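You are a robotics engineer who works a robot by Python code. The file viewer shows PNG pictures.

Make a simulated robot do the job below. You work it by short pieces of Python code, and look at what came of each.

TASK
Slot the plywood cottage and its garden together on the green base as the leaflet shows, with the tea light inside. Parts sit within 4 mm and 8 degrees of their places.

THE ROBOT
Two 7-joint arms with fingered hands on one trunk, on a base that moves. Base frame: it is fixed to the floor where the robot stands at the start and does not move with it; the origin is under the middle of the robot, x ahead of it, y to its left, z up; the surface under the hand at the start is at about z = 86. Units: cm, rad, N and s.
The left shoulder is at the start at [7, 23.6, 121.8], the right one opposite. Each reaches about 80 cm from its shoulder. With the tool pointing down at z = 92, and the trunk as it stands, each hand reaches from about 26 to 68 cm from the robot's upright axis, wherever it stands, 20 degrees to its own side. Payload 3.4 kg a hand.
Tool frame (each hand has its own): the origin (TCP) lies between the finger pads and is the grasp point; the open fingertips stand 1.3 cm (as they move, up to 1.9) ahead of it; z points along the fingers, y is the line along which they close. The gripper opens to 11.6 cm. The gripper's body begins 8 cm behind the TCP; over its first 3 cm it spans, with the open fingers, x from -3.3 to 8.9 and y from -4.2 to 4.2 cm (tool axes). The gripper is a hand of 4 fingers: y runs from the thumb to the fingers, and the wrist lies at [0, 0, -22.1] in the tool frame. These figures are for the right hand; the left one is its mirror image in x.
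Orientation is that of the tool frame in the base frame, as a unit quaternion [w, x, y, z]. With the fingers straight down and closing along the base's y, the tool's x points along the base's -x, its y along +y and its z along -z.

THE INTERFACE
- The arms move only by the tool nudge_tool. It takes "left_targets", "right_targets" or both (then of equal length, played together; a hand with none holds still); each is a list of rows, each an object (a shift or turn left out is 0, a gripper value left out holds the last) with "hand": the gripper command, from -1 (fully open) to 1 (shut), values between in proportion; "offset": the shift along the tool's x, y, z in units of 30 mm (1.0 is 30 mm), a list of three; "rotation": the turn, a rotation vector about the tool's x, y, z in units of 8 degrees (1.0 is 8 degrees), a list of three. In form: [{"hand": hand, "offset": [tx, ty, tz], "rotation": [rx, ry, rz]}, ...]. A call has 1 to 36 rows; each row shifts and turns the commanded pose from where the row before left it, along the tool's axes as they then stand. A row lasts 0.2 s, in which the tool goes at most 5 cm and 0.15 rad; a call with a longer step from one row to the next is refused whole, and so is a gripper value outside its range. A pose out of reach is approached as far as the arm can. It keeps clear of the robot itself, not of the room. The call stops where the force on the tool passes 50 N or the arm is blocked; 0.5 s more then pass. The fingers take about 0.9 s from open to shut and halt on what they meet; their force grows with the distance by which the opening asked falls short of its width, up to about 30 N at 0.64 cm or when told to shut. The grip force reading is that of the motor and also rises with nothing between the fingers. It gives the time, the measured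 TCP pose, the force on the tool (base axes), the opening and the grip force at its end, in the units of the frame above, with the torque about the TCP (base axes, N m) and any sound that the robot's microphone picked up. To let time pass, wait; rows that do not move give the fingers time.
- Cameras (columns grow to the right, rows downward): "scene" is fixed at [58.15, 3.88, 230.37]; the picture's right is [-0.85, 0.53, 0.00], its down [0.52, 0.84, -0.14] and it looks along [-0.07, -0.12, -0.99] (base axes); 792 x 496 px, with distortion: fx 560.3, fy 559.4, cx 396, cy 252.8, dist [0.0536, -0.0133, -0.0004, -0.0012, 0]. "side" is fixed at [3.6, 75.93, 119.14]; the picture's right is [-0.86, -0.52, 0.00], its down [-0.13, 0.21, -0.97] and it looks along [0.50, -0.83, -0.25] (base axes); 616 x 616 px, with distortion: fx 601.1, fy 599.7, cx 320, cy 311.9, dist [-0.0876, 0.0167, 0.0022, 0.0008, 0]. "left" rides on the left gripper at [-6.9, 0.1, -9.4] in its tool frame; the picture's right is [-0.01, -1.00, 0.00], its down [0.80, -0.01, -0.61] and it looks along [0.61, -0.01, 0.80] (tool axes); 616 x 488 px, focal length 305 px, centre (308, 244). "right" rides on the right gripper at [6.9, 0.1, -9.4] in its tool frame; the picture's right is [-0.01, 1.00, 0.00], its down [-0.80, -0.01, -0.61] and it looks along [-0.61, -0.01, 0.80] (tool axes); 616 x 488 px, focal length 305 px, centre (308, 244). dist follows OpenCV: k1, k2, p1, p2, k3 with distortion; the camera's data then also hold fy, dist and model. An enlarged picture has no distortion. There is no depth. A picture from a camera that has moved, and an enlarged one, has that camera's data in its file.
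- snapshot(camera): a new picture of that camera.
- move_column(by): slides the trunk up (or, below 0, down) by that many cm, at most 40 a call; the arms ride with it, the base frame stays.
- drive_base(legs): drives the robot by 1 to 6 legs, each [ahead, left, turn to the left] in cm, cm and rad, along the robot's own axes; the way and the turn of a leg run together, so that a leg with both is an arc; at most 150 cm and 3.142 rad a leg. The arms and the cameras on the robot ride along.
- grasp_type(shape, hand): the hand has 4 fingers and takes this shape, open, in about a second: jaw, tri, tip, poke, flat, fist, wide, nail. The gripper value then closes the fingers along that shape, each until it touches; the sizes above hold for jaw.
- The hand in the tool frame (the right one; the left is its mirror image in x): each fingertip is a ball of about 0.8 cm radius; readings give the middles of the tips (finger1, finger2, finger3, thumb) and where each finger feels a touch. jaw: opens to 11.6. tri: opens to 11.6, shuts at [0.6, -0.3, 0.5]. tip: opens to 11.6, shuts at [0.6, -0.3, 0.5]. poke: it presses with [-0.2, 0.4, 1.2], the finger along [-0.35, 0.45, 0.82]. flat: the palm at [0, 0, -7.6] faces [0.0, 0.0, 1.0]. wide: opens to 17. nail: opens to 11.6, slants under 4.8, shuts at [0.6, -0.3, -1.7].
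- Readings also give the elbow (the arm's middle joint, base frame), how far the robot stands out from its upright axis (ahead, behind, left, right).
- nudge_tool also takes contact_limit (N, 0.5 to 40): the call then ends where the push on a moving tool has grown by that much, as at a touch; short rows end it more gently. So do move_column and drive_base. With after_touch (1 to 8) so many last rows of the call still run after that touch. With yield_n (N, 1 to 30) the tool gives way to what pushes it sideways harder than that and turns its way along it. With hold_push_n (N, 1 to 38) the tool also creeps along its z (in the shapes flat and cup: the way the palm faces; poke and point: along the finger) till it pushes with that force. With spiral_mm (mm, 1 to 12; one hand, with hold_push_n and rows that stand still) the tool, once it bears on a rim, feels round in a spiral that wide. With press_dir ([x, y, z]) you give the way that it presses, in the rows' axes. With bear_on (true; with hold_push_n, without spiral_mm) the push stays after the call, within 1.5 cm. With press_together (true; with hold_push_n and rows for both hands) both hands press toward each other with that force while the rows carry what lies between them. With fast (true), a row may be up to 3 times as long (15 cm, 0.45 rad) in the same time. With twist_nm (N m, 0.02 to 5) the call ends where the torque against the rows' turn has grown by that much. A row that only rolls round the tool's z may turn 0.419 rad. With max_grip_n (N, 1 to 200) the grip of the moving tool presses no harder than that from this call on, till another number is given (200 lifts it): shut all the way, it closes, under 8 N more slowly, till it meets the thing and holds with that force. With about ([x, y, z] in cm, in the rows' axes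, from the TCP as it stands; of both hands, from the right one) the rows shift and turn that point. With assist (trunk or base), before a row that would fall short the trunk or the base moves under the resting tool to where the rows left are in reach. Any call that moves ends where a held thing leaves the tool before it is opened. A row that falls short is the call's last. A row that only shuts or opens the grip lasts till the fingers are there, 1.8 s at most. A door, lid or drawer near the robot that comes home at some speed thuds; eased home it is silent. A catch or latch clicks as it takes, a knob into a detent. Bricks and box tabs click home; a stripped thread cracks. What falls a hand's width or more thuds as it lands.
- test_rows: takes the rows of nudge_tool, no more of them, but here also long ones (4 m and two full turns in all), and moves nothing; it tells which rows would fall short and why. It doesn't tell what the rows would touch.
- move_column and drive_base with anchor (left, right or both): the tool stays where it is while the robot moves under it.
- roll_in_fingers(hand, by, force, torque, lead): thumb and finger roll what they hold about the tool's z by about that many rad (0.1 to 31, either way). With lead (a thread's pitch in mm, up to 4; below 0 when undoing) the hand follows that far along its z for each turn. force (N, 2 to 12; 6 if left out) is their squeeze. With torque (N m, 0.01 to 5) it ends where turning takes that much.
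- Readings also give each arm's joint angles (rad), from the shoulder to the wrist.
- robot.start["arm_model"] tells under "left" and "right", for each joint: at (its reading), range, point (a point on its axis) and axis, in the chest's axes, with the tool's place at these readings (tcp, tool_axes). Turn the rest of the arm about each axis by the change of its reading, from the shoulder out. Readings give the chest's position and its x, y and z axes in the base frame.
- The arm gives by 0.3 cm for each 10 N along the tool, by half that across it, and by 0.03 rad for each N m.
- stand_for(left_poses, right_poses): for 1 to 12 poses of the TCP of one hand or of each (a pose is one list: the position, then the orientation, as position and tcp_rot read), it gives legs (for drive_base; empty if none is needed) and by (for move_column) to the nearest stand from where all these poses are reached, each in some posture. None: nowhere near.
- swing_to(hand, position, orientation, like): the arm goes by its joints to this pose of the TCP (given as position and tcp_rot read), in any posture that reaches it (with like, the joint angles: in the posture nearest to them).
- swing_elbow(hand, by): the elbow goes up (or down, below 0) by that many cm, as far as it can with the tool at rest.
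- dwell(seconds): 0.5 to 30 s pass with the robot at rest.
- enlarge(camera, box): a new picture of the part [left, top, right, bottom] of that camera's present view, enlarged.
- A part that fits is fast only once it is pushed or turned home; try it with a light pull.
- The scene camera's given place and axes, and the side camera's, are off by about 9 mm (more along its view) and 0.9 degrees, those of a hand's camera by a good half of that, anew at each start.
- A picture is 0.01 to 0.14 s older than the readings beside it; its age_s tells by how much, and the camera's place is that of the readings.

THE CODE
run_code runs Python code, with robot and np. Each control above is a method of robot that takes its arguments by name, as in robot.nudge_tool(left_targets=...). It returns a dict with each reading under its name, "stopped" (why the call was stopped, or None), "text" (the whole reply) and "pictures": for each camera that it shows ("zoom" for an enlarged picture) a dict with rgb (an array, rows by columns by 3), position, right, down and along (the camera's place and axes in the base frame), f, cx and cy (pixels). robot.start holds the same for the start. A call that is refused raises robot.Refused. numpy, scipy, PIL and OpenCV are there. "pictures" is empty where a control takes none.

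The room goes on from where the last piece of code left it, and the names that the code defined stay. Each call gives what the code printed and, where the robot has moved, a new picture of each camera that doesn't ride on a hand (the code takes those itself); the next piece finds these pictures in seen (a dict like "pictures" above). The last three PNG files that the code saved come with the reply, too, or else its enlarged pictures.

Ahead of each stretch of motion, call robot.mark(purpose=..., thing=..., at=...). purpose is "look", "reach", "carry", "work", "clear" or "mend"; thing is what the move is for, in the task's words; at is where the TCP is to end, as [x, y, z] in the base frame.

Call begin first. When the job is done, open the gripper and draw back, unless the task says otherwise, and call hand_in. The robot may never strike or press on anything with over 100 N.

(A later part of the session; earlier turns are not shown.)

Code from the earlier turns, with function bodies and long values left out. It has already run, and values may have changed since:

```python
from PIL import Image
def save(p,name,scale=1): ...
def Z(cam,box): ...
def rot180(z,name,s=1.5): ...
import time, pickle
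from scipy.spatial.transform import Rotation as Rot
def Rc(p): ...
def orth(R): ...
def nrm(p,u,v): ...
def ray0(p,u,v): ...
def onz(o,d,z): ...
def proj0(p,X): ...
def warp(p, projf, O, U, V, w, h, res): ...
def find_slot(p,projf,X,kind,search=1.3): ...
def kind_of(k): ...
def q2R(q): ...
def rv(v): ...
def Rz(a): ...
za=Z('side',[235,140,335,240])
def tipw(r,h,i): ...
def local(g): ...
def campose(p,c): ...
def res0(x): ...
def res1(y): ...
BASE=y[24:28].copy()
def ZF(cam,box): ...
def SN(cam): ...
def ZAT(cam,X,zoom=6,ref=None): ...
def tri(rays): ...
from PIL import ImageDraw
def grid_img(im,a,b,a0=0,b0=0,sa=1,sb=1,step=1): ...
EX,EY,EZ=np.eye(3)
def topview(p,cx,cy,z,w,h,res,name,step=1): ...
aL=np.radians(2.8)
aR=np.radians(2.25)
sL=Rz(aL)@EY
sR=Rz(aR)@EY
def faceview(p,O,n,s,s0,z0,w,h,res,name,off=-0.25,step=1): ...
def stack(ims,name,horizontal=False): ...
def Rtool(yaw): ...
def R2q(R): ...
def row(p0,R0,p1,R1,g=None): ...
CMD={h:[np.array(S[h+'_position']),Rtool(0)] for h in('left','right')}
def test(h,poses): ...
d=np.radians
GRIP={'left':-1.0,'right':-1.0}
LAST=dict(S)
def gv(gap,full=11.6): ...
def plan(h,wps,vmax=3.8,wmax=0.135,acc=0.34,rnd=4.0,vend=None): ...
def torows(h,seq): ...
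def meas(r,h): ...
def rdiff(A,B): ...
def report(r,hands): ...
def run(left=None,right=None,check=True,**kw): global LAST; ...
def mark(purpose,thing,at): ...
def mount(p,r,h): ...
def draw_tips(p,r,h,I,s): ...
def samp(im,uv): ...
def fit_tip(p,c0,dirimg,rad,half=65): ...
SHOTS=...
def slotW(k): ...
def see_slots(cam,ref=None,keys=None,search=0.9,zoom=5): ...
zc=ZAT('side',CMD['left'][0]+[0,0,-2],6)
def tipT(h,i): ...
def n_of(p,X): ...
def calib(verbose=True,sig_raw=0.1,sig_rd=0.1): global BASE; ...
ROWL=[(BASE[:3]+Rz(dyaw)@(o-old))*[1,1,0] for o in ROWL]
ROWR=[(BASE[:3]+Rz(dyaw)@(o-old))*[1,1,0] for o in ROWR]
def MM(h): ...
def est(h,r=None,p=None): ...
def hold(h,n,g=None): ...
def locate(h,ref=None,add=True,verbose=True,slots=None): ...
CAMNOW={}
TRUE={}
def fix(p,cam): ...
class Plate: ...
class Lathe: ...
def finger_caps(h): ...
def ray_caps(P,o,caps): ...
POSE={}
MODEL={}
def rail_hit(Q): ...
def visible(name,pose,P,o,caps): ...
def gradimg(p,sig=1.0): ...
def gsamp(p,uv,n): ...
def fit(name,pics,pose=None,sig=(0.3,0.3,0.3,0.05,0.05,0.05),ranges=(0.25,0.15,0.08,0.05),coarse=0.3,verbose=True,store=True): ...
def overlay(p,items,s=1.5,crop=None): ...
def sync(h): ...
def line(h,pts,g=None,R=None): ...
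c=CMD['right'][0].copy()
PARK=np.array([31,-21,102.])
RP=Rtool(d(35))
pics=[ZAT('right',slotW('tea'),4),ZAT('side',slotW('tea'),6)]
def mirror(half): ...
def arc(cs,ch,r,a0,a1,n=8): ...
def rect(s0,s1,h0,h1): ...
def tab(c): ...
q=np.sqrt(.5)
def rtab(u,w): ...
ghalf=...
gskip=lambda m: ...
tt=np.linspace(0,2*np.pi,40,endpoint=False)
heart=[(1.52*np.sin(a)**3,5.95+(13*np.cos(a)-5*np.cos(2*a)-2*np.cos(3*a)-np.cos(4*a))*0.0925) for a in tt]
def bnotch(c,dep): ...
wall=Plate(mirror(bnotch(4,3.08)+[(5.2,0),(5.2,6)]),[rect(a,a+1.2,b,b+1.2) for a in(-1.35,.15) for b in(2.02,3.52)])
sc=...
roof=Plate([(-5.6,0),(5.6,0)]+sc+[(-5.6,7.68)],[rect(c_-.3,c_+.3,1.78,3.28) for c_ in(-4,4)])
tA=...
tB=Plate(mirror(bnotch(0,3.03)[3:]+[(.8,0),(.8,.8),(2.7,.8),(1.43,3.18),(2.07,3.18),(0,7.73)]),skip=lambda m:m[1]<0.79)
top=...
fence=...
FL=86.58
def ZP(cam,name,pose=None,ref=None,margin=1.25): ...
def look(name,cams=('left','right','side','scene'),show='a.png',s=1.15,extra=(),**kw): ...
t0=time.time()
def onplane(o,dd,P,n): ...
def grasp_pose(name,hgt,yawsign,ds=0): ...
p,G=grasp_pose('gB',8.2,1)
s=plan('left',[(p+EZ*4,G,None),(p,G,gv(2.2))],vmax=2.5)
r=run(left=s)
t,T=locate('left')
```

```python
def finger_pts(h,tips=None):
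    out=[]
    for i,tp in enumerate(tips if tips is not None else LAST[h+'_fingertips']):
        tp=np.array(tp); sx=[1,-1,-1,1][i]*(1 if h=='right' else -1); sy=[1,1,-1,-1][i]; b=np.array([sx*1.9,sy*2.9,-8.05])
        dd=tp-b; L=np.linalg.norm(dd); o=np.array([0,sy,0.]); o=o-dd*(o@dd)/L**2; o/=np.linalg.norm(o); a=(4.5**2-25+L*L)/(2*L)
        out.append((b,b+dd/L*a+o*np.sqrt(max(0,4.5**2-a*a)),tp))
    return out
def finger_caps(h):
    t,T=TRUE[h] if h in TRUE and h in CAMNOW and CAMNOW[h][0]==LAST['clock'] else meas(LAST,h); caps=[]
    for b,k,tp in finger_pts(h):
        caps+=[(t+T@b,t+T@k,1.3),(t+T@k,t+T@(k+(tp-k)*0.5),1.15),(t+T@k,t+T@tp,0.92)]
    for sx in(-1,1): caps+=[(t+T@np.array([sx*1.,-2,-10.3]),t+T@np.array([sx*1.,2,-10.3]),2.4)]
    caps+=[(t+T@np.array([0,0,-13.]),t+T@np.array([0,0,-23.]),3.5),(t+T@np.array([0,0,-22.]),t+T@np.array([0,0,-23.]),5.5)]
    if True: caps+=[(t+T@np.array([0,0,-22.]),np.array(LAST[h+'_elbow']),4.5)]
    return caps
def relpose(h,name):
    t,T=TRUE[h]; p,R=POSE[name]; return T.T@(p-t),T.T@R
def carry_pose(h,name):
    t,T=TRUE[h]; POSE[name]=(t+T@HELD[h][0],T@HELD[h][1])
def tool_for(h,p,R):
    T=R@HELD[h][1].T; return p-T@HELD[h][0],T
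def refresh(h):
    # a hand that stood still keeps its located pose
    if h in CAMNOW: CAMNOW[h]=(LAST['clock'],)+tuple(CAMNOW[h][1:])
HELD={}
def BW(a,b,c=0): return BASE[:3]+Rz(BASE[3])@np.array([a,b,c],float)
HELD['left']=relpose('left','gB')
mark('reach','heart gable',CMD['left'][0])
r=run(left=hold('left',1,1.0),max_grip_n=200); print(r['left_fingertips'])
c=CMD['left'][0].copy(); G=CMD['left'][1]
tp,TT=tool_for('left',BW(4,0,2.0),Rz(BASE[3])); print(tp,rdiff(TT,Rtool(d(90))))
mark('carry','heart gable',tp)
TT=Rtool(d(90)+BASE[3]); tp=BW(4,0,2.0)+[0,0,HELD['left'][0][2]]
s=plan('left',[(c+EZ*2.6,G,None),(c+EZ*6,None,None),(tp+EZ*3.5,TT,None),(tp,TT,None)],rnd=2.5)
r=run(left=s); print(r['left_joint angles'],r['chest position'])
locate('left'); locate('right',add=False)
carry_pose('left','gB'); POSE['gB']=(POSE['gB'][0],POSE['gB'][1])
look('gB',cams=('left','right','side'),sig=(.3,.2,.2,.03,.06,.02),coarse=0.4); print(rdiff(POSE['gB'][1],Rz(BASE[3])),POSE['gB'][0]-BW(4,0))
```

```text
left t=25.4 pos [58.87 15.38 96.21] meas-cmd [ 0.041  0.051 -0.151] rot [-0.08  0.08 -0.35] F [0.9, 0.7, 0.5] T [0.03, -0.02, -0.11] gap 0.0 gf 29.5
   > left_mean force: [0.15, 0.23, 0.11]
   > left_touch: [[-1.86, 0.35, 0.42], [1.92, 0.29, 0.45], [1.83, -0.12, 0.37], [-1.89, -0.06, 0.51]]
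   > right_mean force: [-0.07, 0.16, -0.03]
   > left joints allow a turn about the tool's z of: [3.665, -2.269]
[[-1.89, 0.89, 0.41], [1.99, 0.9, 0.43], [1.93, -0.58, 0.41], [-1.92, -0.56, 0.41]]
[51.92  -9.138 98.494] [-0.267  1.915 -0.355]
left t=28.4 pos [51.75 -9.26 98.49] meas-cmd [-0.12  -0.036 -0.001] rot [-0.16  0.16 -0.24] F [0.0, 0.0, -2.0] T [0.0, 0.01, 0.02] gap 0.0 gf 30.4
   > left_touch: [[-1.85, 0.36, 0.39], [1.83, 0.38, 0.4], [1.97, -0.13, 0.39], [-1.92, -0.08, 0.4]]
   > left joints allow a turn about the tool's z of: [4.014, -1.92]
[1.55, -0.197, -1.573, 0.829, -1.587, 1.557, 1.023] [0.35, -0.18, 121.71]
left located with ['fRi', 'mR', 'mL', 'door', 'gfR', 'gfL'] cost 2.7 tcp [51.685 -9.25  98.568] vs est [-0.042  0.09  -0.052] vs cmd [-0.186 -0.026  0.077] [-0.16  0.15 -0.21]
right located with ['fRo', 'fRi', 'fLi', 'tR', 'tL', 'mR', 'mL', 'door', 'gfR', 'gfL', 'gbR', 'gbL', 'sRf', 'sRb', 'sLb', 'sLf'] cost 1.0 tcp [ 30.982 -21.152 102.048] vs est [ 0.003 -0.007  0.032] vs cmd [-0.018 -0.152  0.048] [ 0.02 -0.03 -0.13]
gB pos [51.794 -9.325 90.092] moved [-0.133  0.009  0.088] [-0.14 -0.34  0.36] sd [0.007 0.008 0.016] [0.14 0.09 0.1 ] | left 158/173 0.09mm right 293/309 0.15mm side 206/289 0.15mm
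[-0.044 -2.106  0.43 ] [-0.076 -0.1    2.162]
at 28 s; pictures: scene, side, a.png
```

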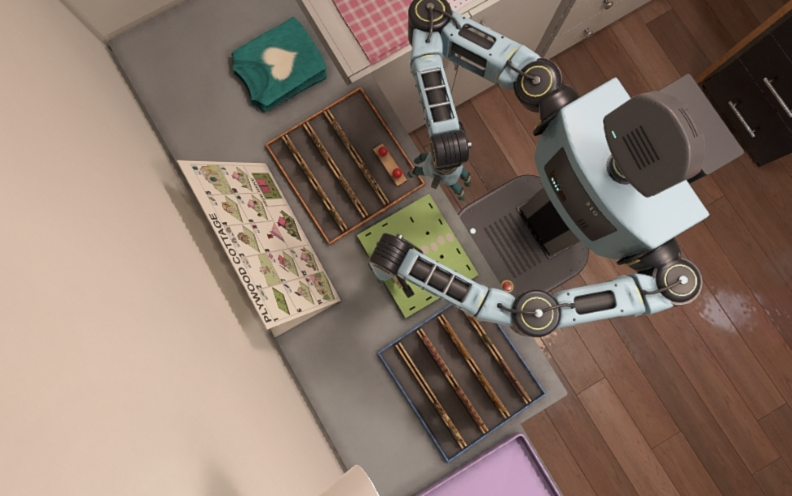

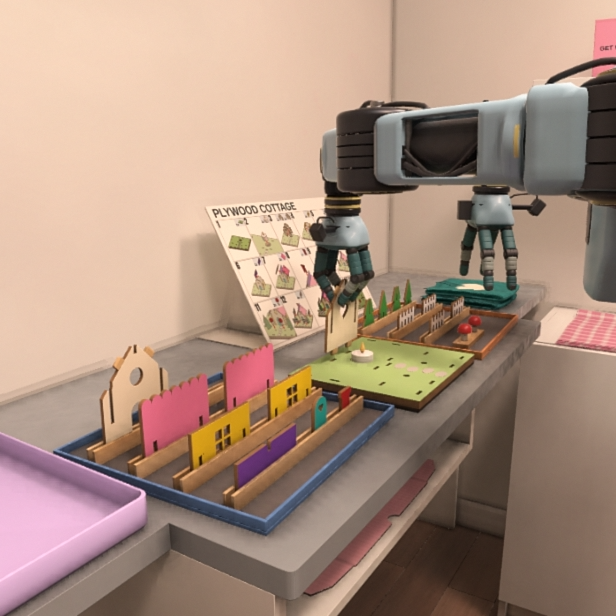

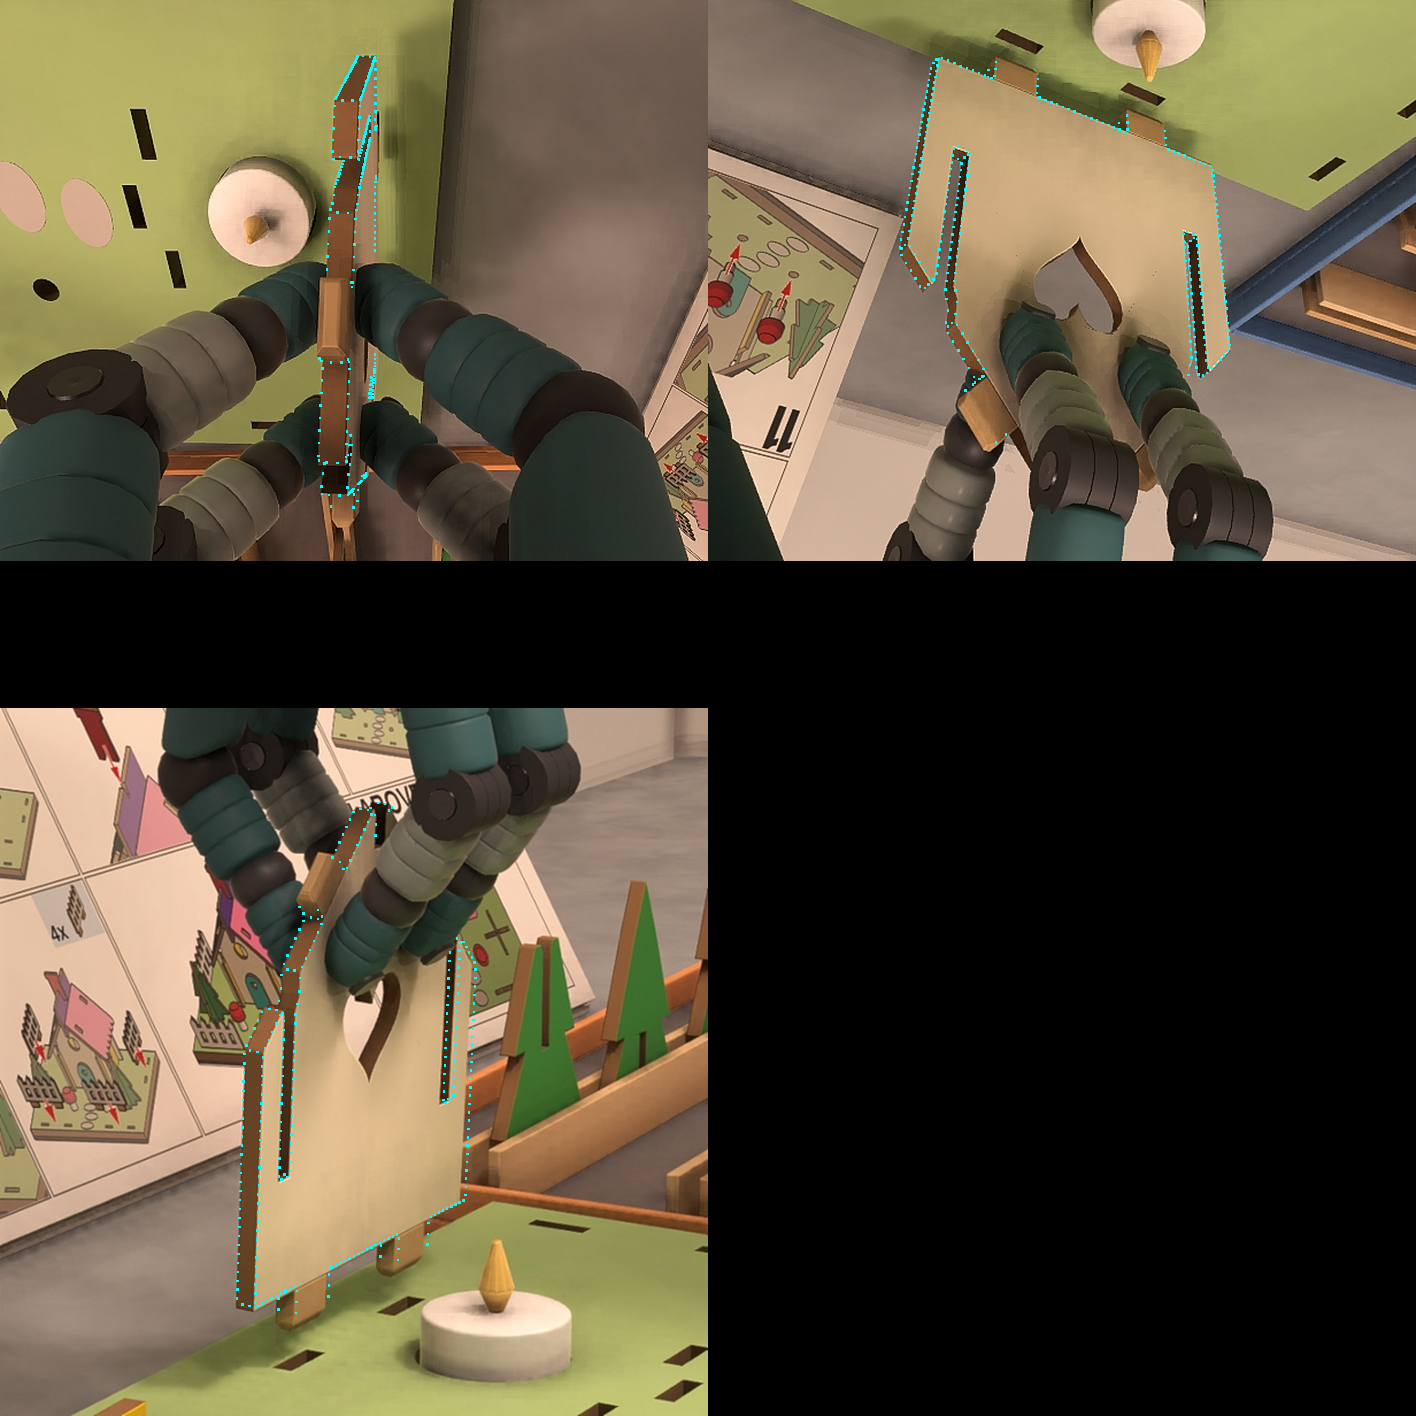

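```python
def partview(name,cam,s0,h0,w,hh,res=80,side=None,p=None):
    t,R=POSE[name]; p=p or ZP(cam,name); sg=side or np.sign((p['position']-t)@R[:,0])
    im,a,b=warp(p,proj0,t+R@np.array([sg*.25,s0,h0]),-R[:,1],-R[:,2],w,hh,res)
    I=grid_img(im,a,b,s0,h0,-1,-1,1); D=ImageDraw.Draw(I)
    for P in MODEL[name].polys:
        q=[((s0-s)*res+I.width/2,(h0-h)*res+I.height/2) for s,h in P]; D.line(q+q[:1],fill=(255,0,0))
    return I
stack([partview('gB','right',0,2.5,12.5,8.5,90),partview('gB','side',0,2.5,12.5,8.5,90)],'a.png')
print({k:v for k,v in (lambda sl:{k:(lambda q:((q[:2]/q[2]-n)*q[2]).round(3))((slotW(k)-SN('side')['position'])@Rc(SN('side'))) for k,n in sl.items()})(see_slots('side')).items()})
```

```text
{'fRo': array([-0.   ,  0.002]), 'fRi': array([-0.001,  0.003]), 'fLi': array([ 0., -0.]), 'fLo': array([ 0.   , -0.001]), 'tR': array([ 0.002, -0.003]), 'tL': array([-0., -0.]), 'mR': array([-0., -0.]), 'mL': array([ 0.002, -0.001]), 'door': array([-0.002, -0.   ]), 'gfR': array([-0.006, -0.001]), 'gfL': array([ 0., -0.]), 'gbR': array([-0.005,  0.003]), 'gbL': array([ 0.003, -0.002]), 'sRf': array([ 0.001, -0.003]), 'sRb': array([-0.004, -0.005]), 'sLf': array([-0.001, -0.002])}
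at 28 s; pictures: a.png
```

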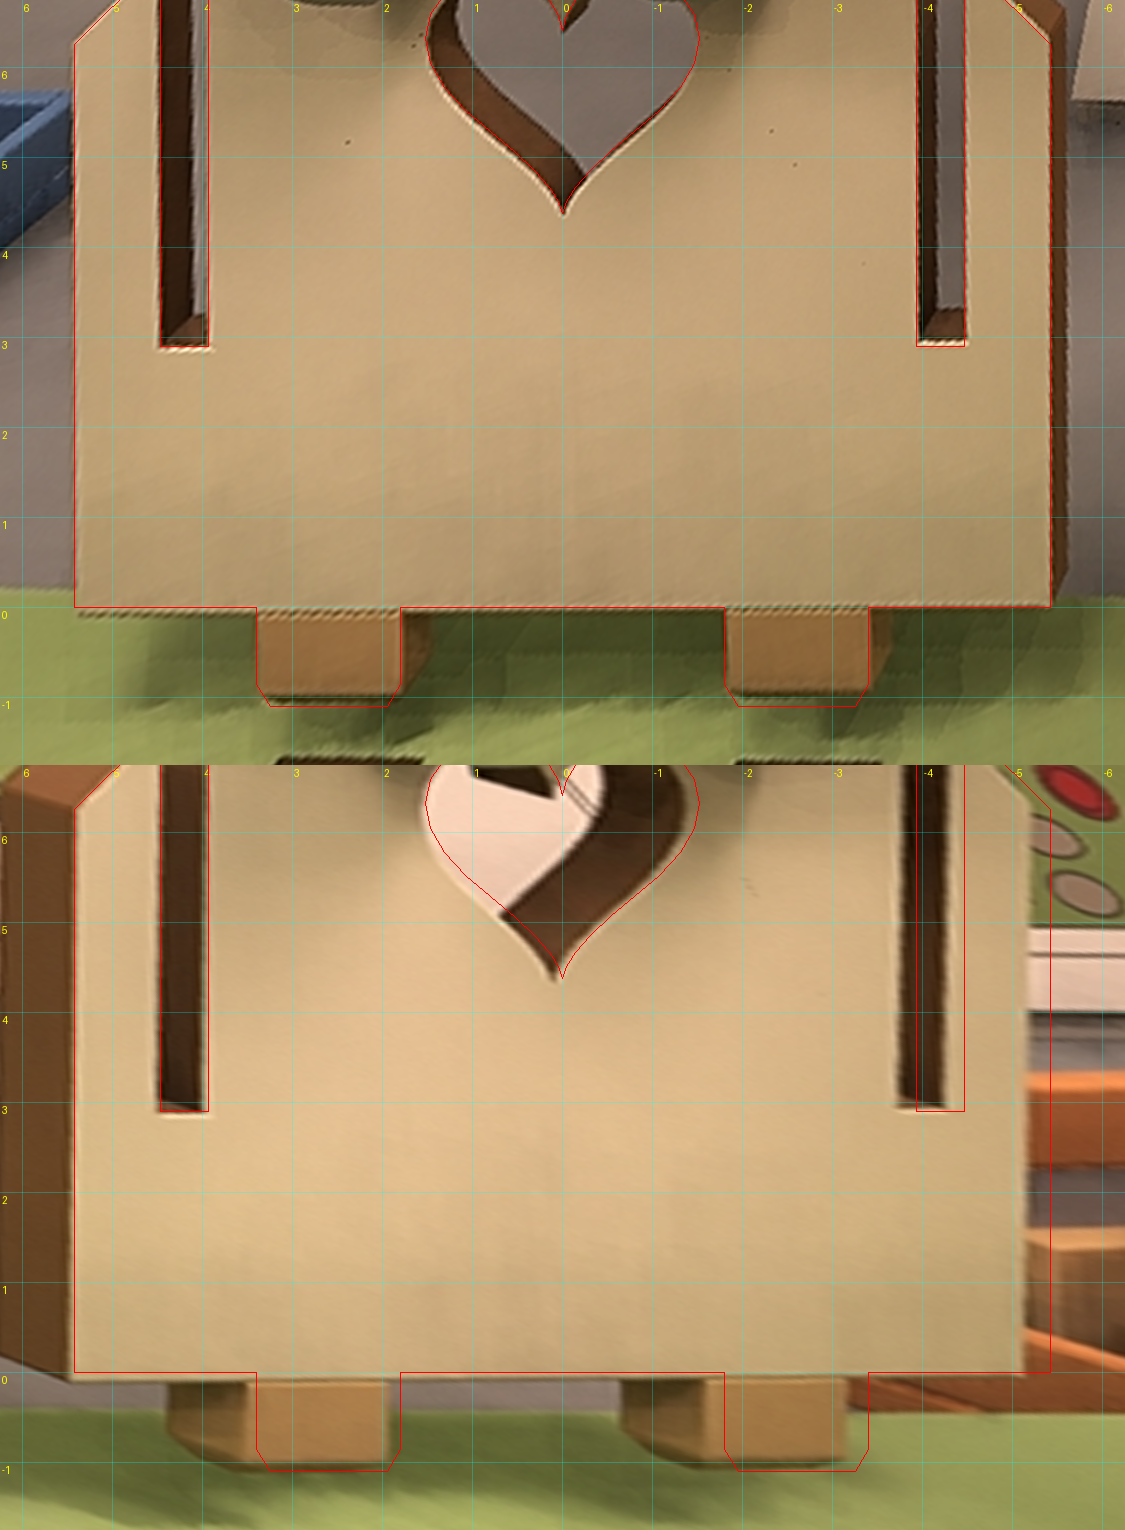

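```python
up=lambda P:[(s,h+0.08 if h>0 else h) for s,h in P]
def tab(c): return [(c-.8,0),(c-.8,-.9),(c-.68,-1.1),(c+.68,-1.1),(c+.8,-.9),(c+.8,0)]
gskip=lambda m: m[1]<-0.9 or (abs(m[0])+m[1]>12.5 and m[1]>8.5)
ghalf=tab(2.6)+up(ghalf[6:])
MODEL['gB']=Plate(mirror(ghalf),[up(heart)],skip=gskip)
MODEL['gF']=Plate(mirror(up(arc(0,2.8,1.3,90,0,7)[1:])+[(1.3,0)]+ghalf)+[(0,4.18)],[up(arc(0,7.34,1.1,0,340,18))],skip=gskip)
for k in('gB','gF'): POSE[k]=(POSE[k][0]-POSE[k][1][:,2]*0.08,POSE[k][1])
look('gB',cams=('right','side'),sig=(.3,.2,.2,.03,.06,.03),coarse=0,ranges=(.25,.2,.12,.08,.05),show=None); print(rdiff(POSE['gB'][1],Rz(BASE[3])),POSE['gB'][0]-BW(4,0))
look('gB',cams=('left','right','side'),sig=(.3,.2,.2,.03,.06,.03),coarse=0,ranges=(.08,.05)); print(rdiff(POSE['gB'][1],Rz(BASE[3])),POSE['gB'][0]-BW(4,0))
print(relpose('left','gB'))
```

```text
gB pos [51.878 -9.29  89.995] moved [ 0.049  0.028 -0.02 ] [ 0.06 -0.36  0.55] sd [0.009 0.008 0.015] [0.16 0.15 0.11] | right 365/373 0.12mm side 327/339 0.10mm
[ 0.01  -2.463  0.982] [ 0.008 -0.066  2.065]
gB pos [51.885 -9.289 89.993] moved [-0.    -0.004 -0.002] [ 0.06 -0.08 -0.01] sd [0.005 0.008 0.013] [0.14 0.08 0.08] | left 178/183 0.08mm right 359/373 0.12mm side 327/339 0.12mm
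[ 0.067 -2.539  0.97 ] [ 0.015 -0.065  2.064]
(array([ 0.014, -0.223,  8.574]), array([[-0.02 , -1.   ,  0.005],
       [-0.999,  0.021,  0.047],
       [-0.047, -0.004, -0.999]]))
at 28 s; pictures: a.png
```

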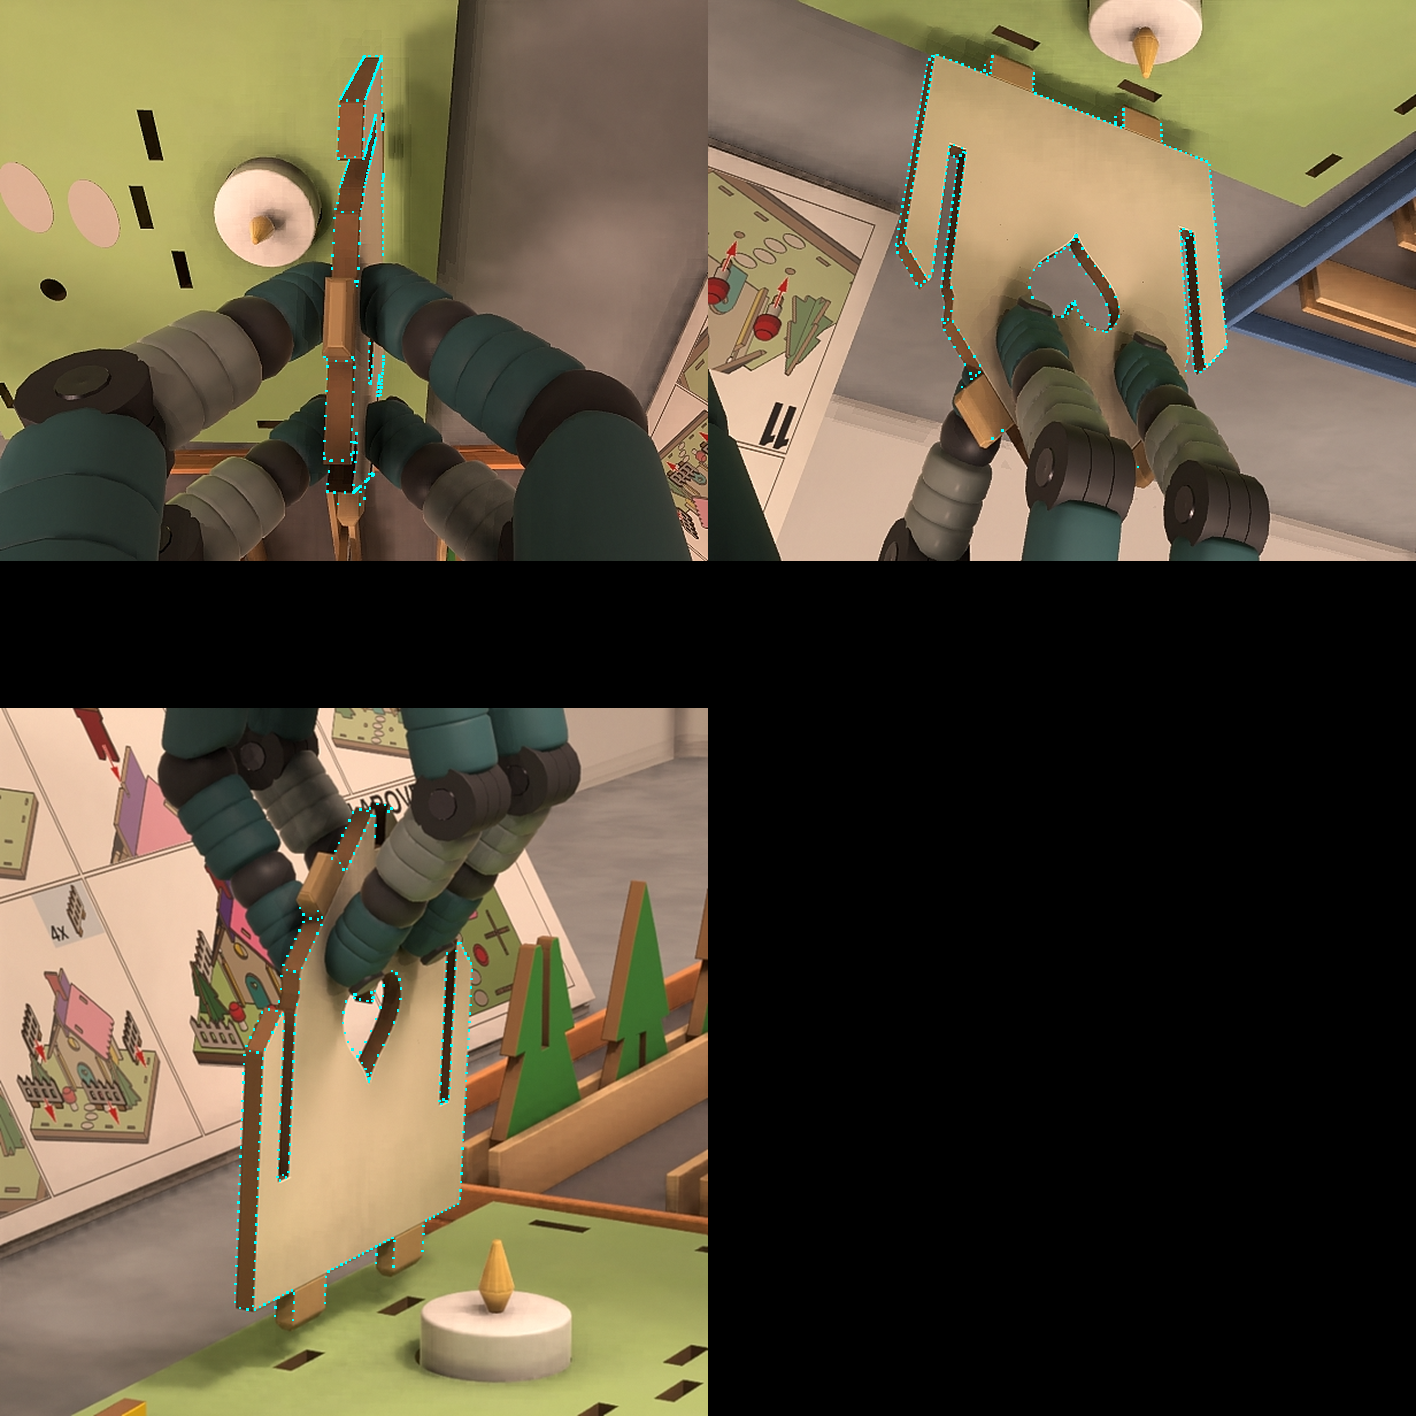

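```python
def corr_seq(h,name,pT,RT,n=3):
    """rows that take the measured part pose to (pT,RT), applied on the commanded pose"""
    p,R=POSE[name]; t,T=TRUE[h]; dR=RT@R.T; t1=pT+dR@(t-p); c,C=CMD[h]; w=Rot.from_matrix(dR).as_rotvec()
    return [(c+(t1-t)*u,rv(w*u)@C,GRIP[h]) for u in np.sin(np.arange(1,n+1)/n*np.pi/2)]
def perr(name,pT,RT,tip=(0,0,-1.1)):
    p,R=POSE[name]; e=RT.T@(p+R@np.array(tip)-pT-RT@np.array(tip)); a=RT.T@rdiff(R,RT)
    print(name,'error (normal, along, up)',e.round(3),'deg (roll, lean, yaw)',a.round(2)); return e,a
def remeasure(h,name,cams=('left','right','side'),show='a.png',other=True,**kw):
    locate(h)
    o='right' if h=='left' else 'left'
    if o in cams: locate(o,add=False,verbose=False)
    carry_pose(h,name)
    k=dict(sig=(.15,.15,.15,.015,.03,.015),coarse=0,ranges=(.12,.08,.05)); k.update(kw)
    look(name,cams=cams,show=show,**k); HELD[h]=relpose(h,name)
RB=Rz(BASE[3]); HELD['left']=relpose('left','gB')
s=corr_seq('left','gB',BW(4,0,1.4)+np.array([-0.06,0.02,0]),RB); mark('carry','heart gable',s[-1][0])
r=run(left=s)
remeasure('left','gB'); perr('gB',BW(4,0),RB)
```

```text
left t=29.6 pos [51.99 -9.29 97.75] meas-cmd [-0.186 -0.161 -0.078] rot [-0.01  0.14 -0.08] F [-0.2, 0.1, -0.3] T [-0.02, 0.01, 0.02] gap 0.0 gf 30.0
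   > left_touch: [[-1.88, 0.41, 0.4], [1.78, 0.46, 0.34], [1.86, -0.13, 0.45], [-1.86, -0.07, 0.42]]
   > left joints allow a turn about the tool's z of: [3.84, -2.094]
left located with ['fRi', 'mR', 'mL', 'door', 'gfR', 'gfL'] cost 1.6 tcp [52.107 -9.225 97.831] vs est [0.118 0.041 0.006] vs cmd [-0.069 -0.096  0.003] [-0.05  0.18 -0.05]
gB pos [51.926 -9.261 89.245] moved [ 0.005  0.002 -0.011] [-0.07  0.02 -0.12] sd [0.006 0.008 0.014] [0.14 0.09 0.08] | left 171/182 0.08mm right 361/373 0.12mm side 337/345 0.12mm
gB error (normal, along, up) [ 0.055 -0.036  1.315] deg (roll, lean, yaw) [0.05 0.04 0.03]
at 30 s; pictures: scene, side, a.png
```

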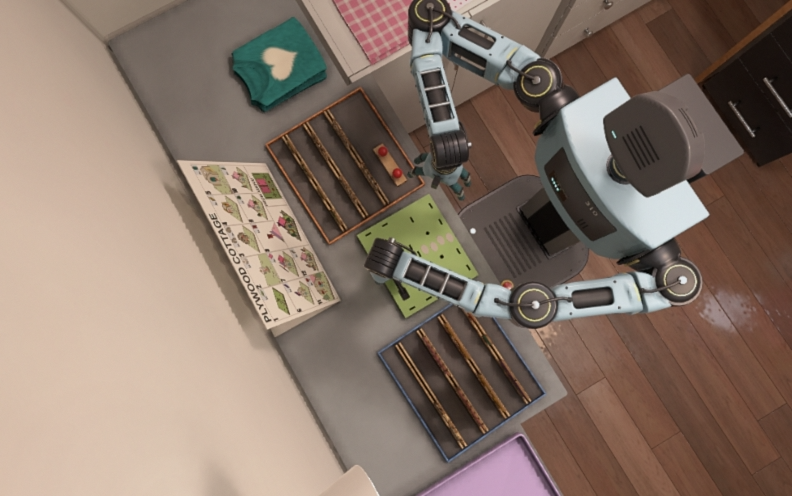

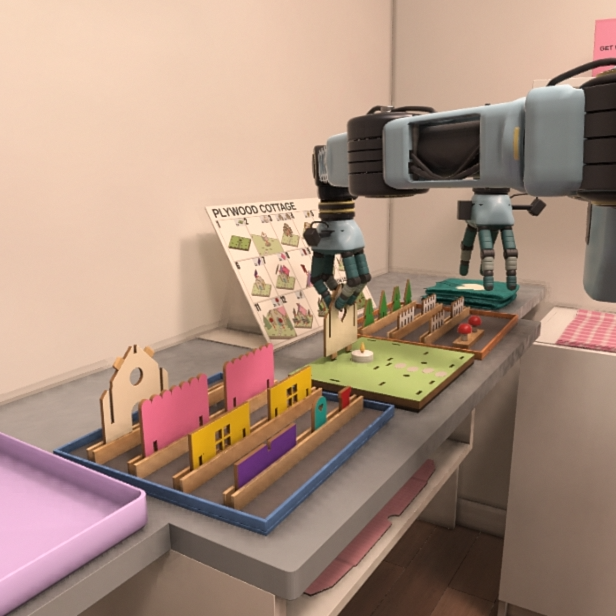

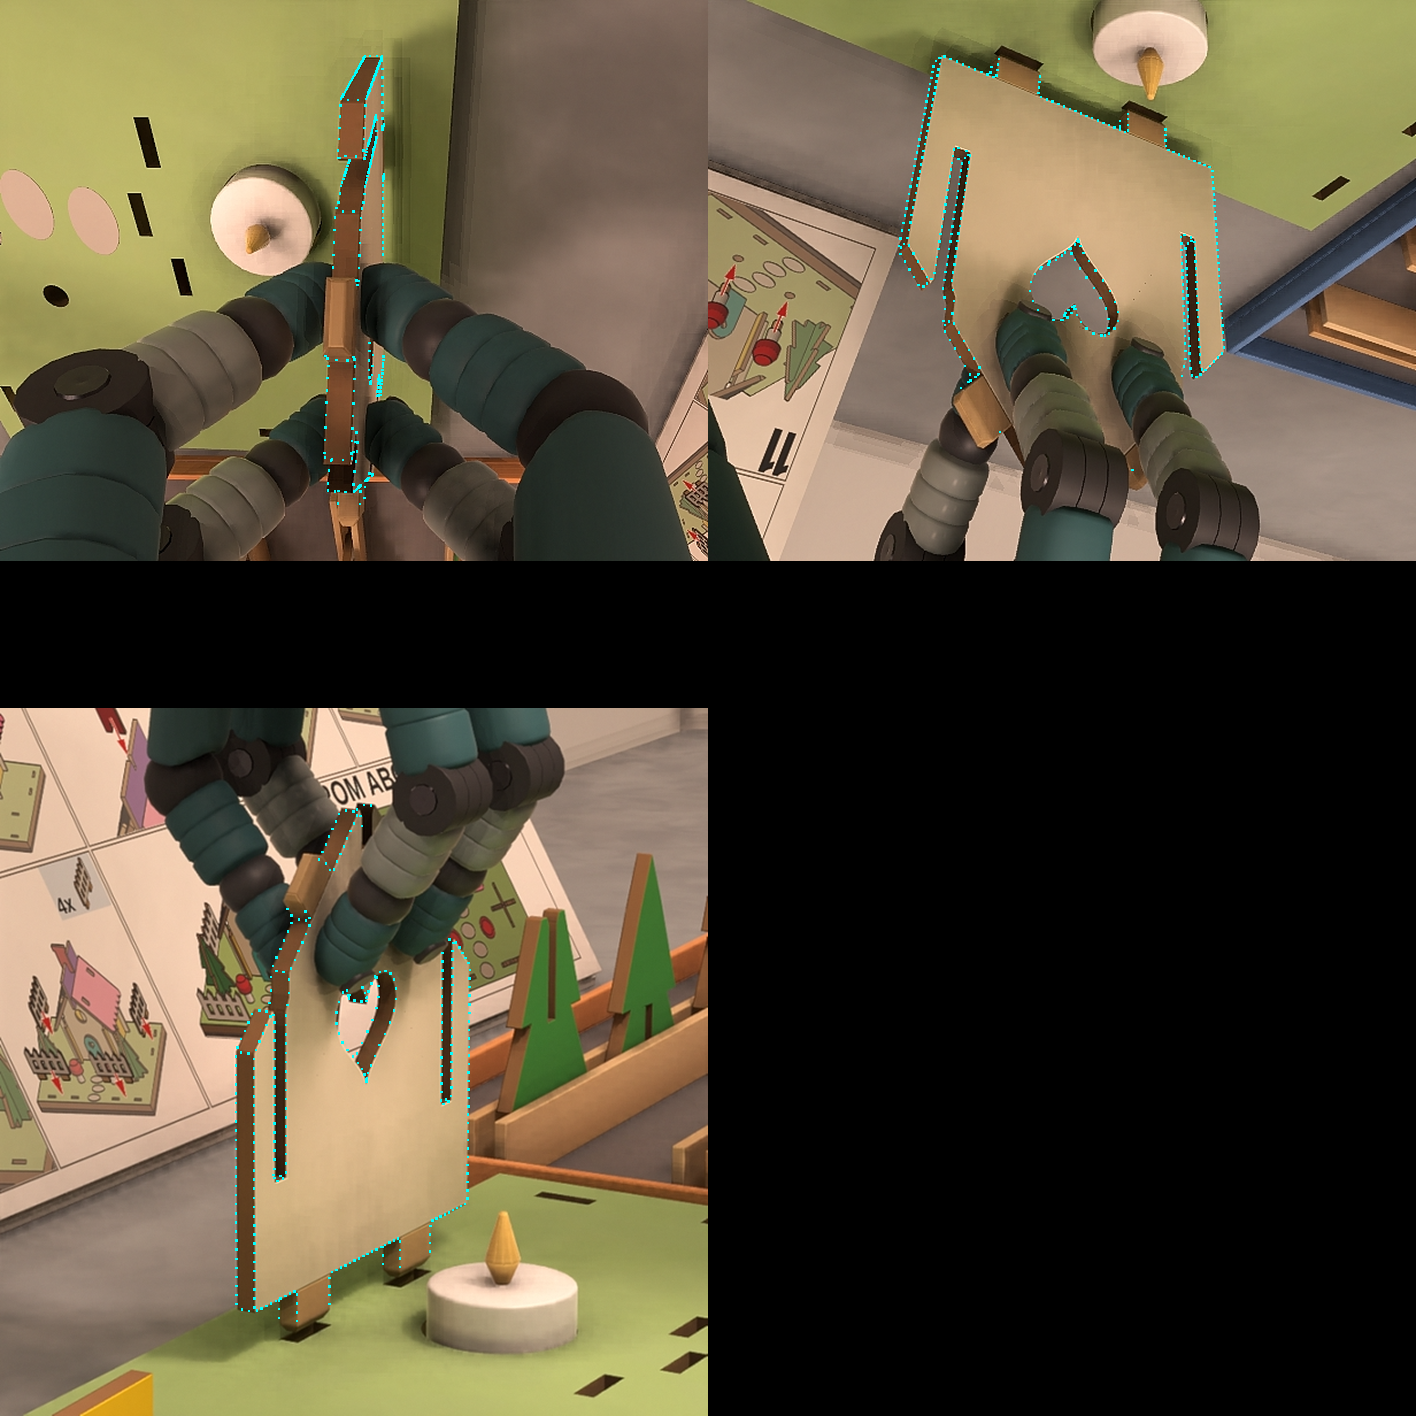

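```python
c=CMD['left'][0].copy(); e=np.array([-0.075,0.05,0]); mark('work','heart gable',c+e-EZ*1.32)
s=line('left',[c+e-EZ*z for z in(0.1,.3,.5,.7,.9,1.1,1.3,1.45)])
r=run(left=s,contact_limit=8)
remeasure('left','gB'); perr('gB',BW(4,0),RB)
```

```text
left t=31.5 pos [51.99 -9.16 96.5 ] meas-cmd [-0.111 -0.081  0.122] rot [-0.01 -0.03  0.08] F [0.5, -0.3, 2.2] T [0.04, 0.04, 0.05] gap 0.0 gf 30.2
   > left_touch: [[-1.83, 0.49, 0.42], [1.87, 0.41, 0.42], [1.9, -0.17, 0.36], [-1.84, -0.13, 0.36]]
   > left joints allow a turn about the tool's z of: [3.84, -2.094]
left located with ['fRo', 'fRi', 'mR', 'mL', 'door', 'gfR', 'gfL'] cost 1.0 tcp [51.971 -9.135 96.546] vs est [-0.044  0.009 -0.021] vs cmd [-0.131 -0.056  0.167] [-0.09  0.09 -0.03]
gB pos [51.836 -9.17  87.978] moved [ 0.008 -0.008  0.019] [ 0.17 -0.28 -0.11] sd [0.006 0.008 0.015] [0.16 0.1  0.09] | left 171/178 0.10mm right 337/352 0.15mm side 313/322 0.14mm
gB error (normal, along, up) [-0.029  0.058  0.049] deg (roll, lean, yaw) [ 0.18 -0.32 -0.06]
at 31 s; pictures: scene, side, a.png
```

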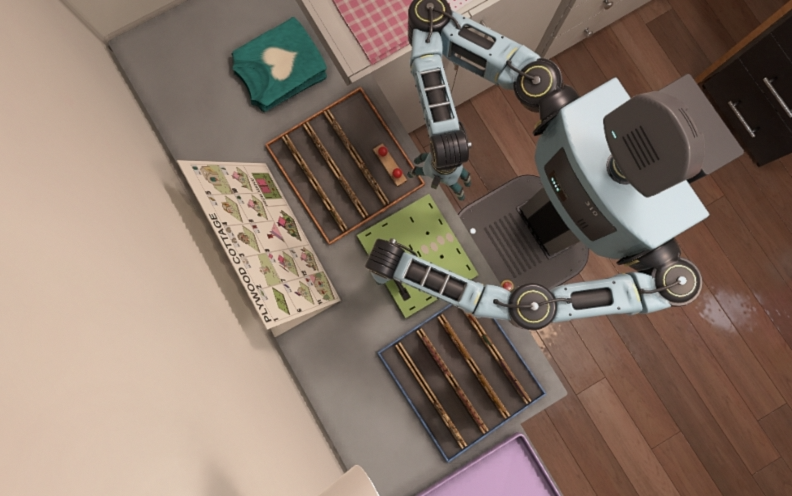

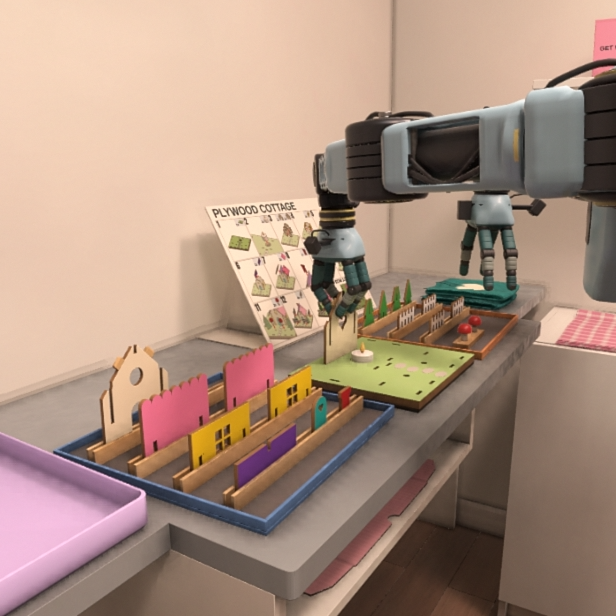

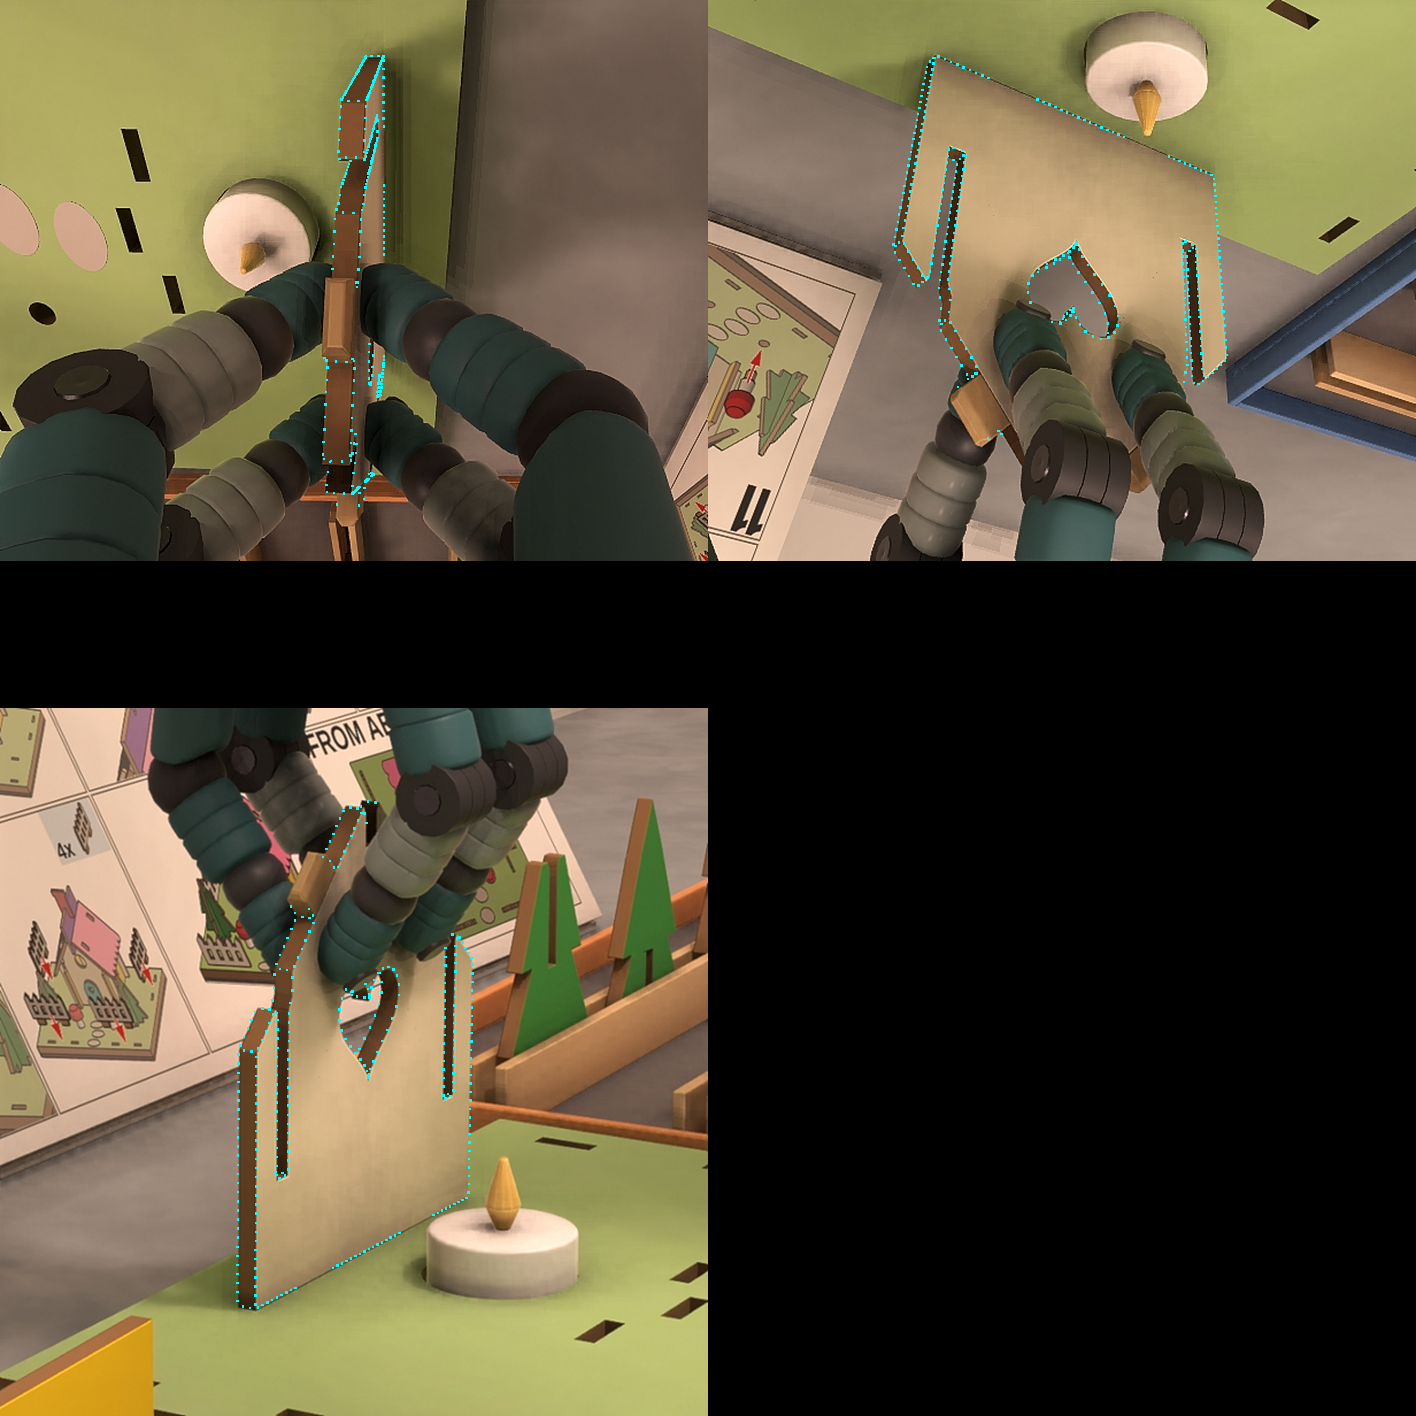

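```python
mark('work','heart gable',CMD['left'][0])
r=run(left=hold('left',5),hold_push_n=10)
remeasure('left','gB',show=None); perr('gB',BW(4,0),RB)
```

```text
left t=32.6 pos [51.96 -9.16 96.47] meas-cmd [-0.141 -0.081  0.092] rot [ 0.07 -0.11  0.08] F [0.0, -0.2, 10.6] T [0.01, 0.02, 0.01] gap 0.0 gf 30.2
   > left_mean force: [0.21, -0.59, 7.62]
   > left_touch: [[-1.82, 0.41, 0.49], [1.72, 0.39, 0.4], [1.93, -0.02, 0.36], [-1.81, -0.13, 0.34]]
   > right_mean force: [-0.04, -0.01, 0.0]
   > left joints allow a turn about the tool's z of: [3.84, -2.094]
left located with ['fRo', 'fRi', 'mR', 'mL', 'door', 'gfR', 'gfL'] cost 1.3 tcp [51.948 -9.136 96.505] vs est [-0.038  0.005 -0.034] vs cmd [-0.153 -0.057  0.127] [-0.07  0.05 -0.  ]
gB pos [51.84  -9.173 87.981] moved [0.01  0.002 0.043] [-0.07 -0.12 -0.01] sd [0.006 0.008 0.014] [0.15 0.09 0.08] | left 174/180 0.09mm right 334/352 0.12mm side 315/323 0.11mm
gB error (normal, along, up) [-0.021  0.053  0.051] deg (roll, lean, yaw) [ 0.12 -0.49 -0.04]
at 33 s; pictures: scene, side, 651_zoom.png, 653_zoom.png, 655_zoom.png
```

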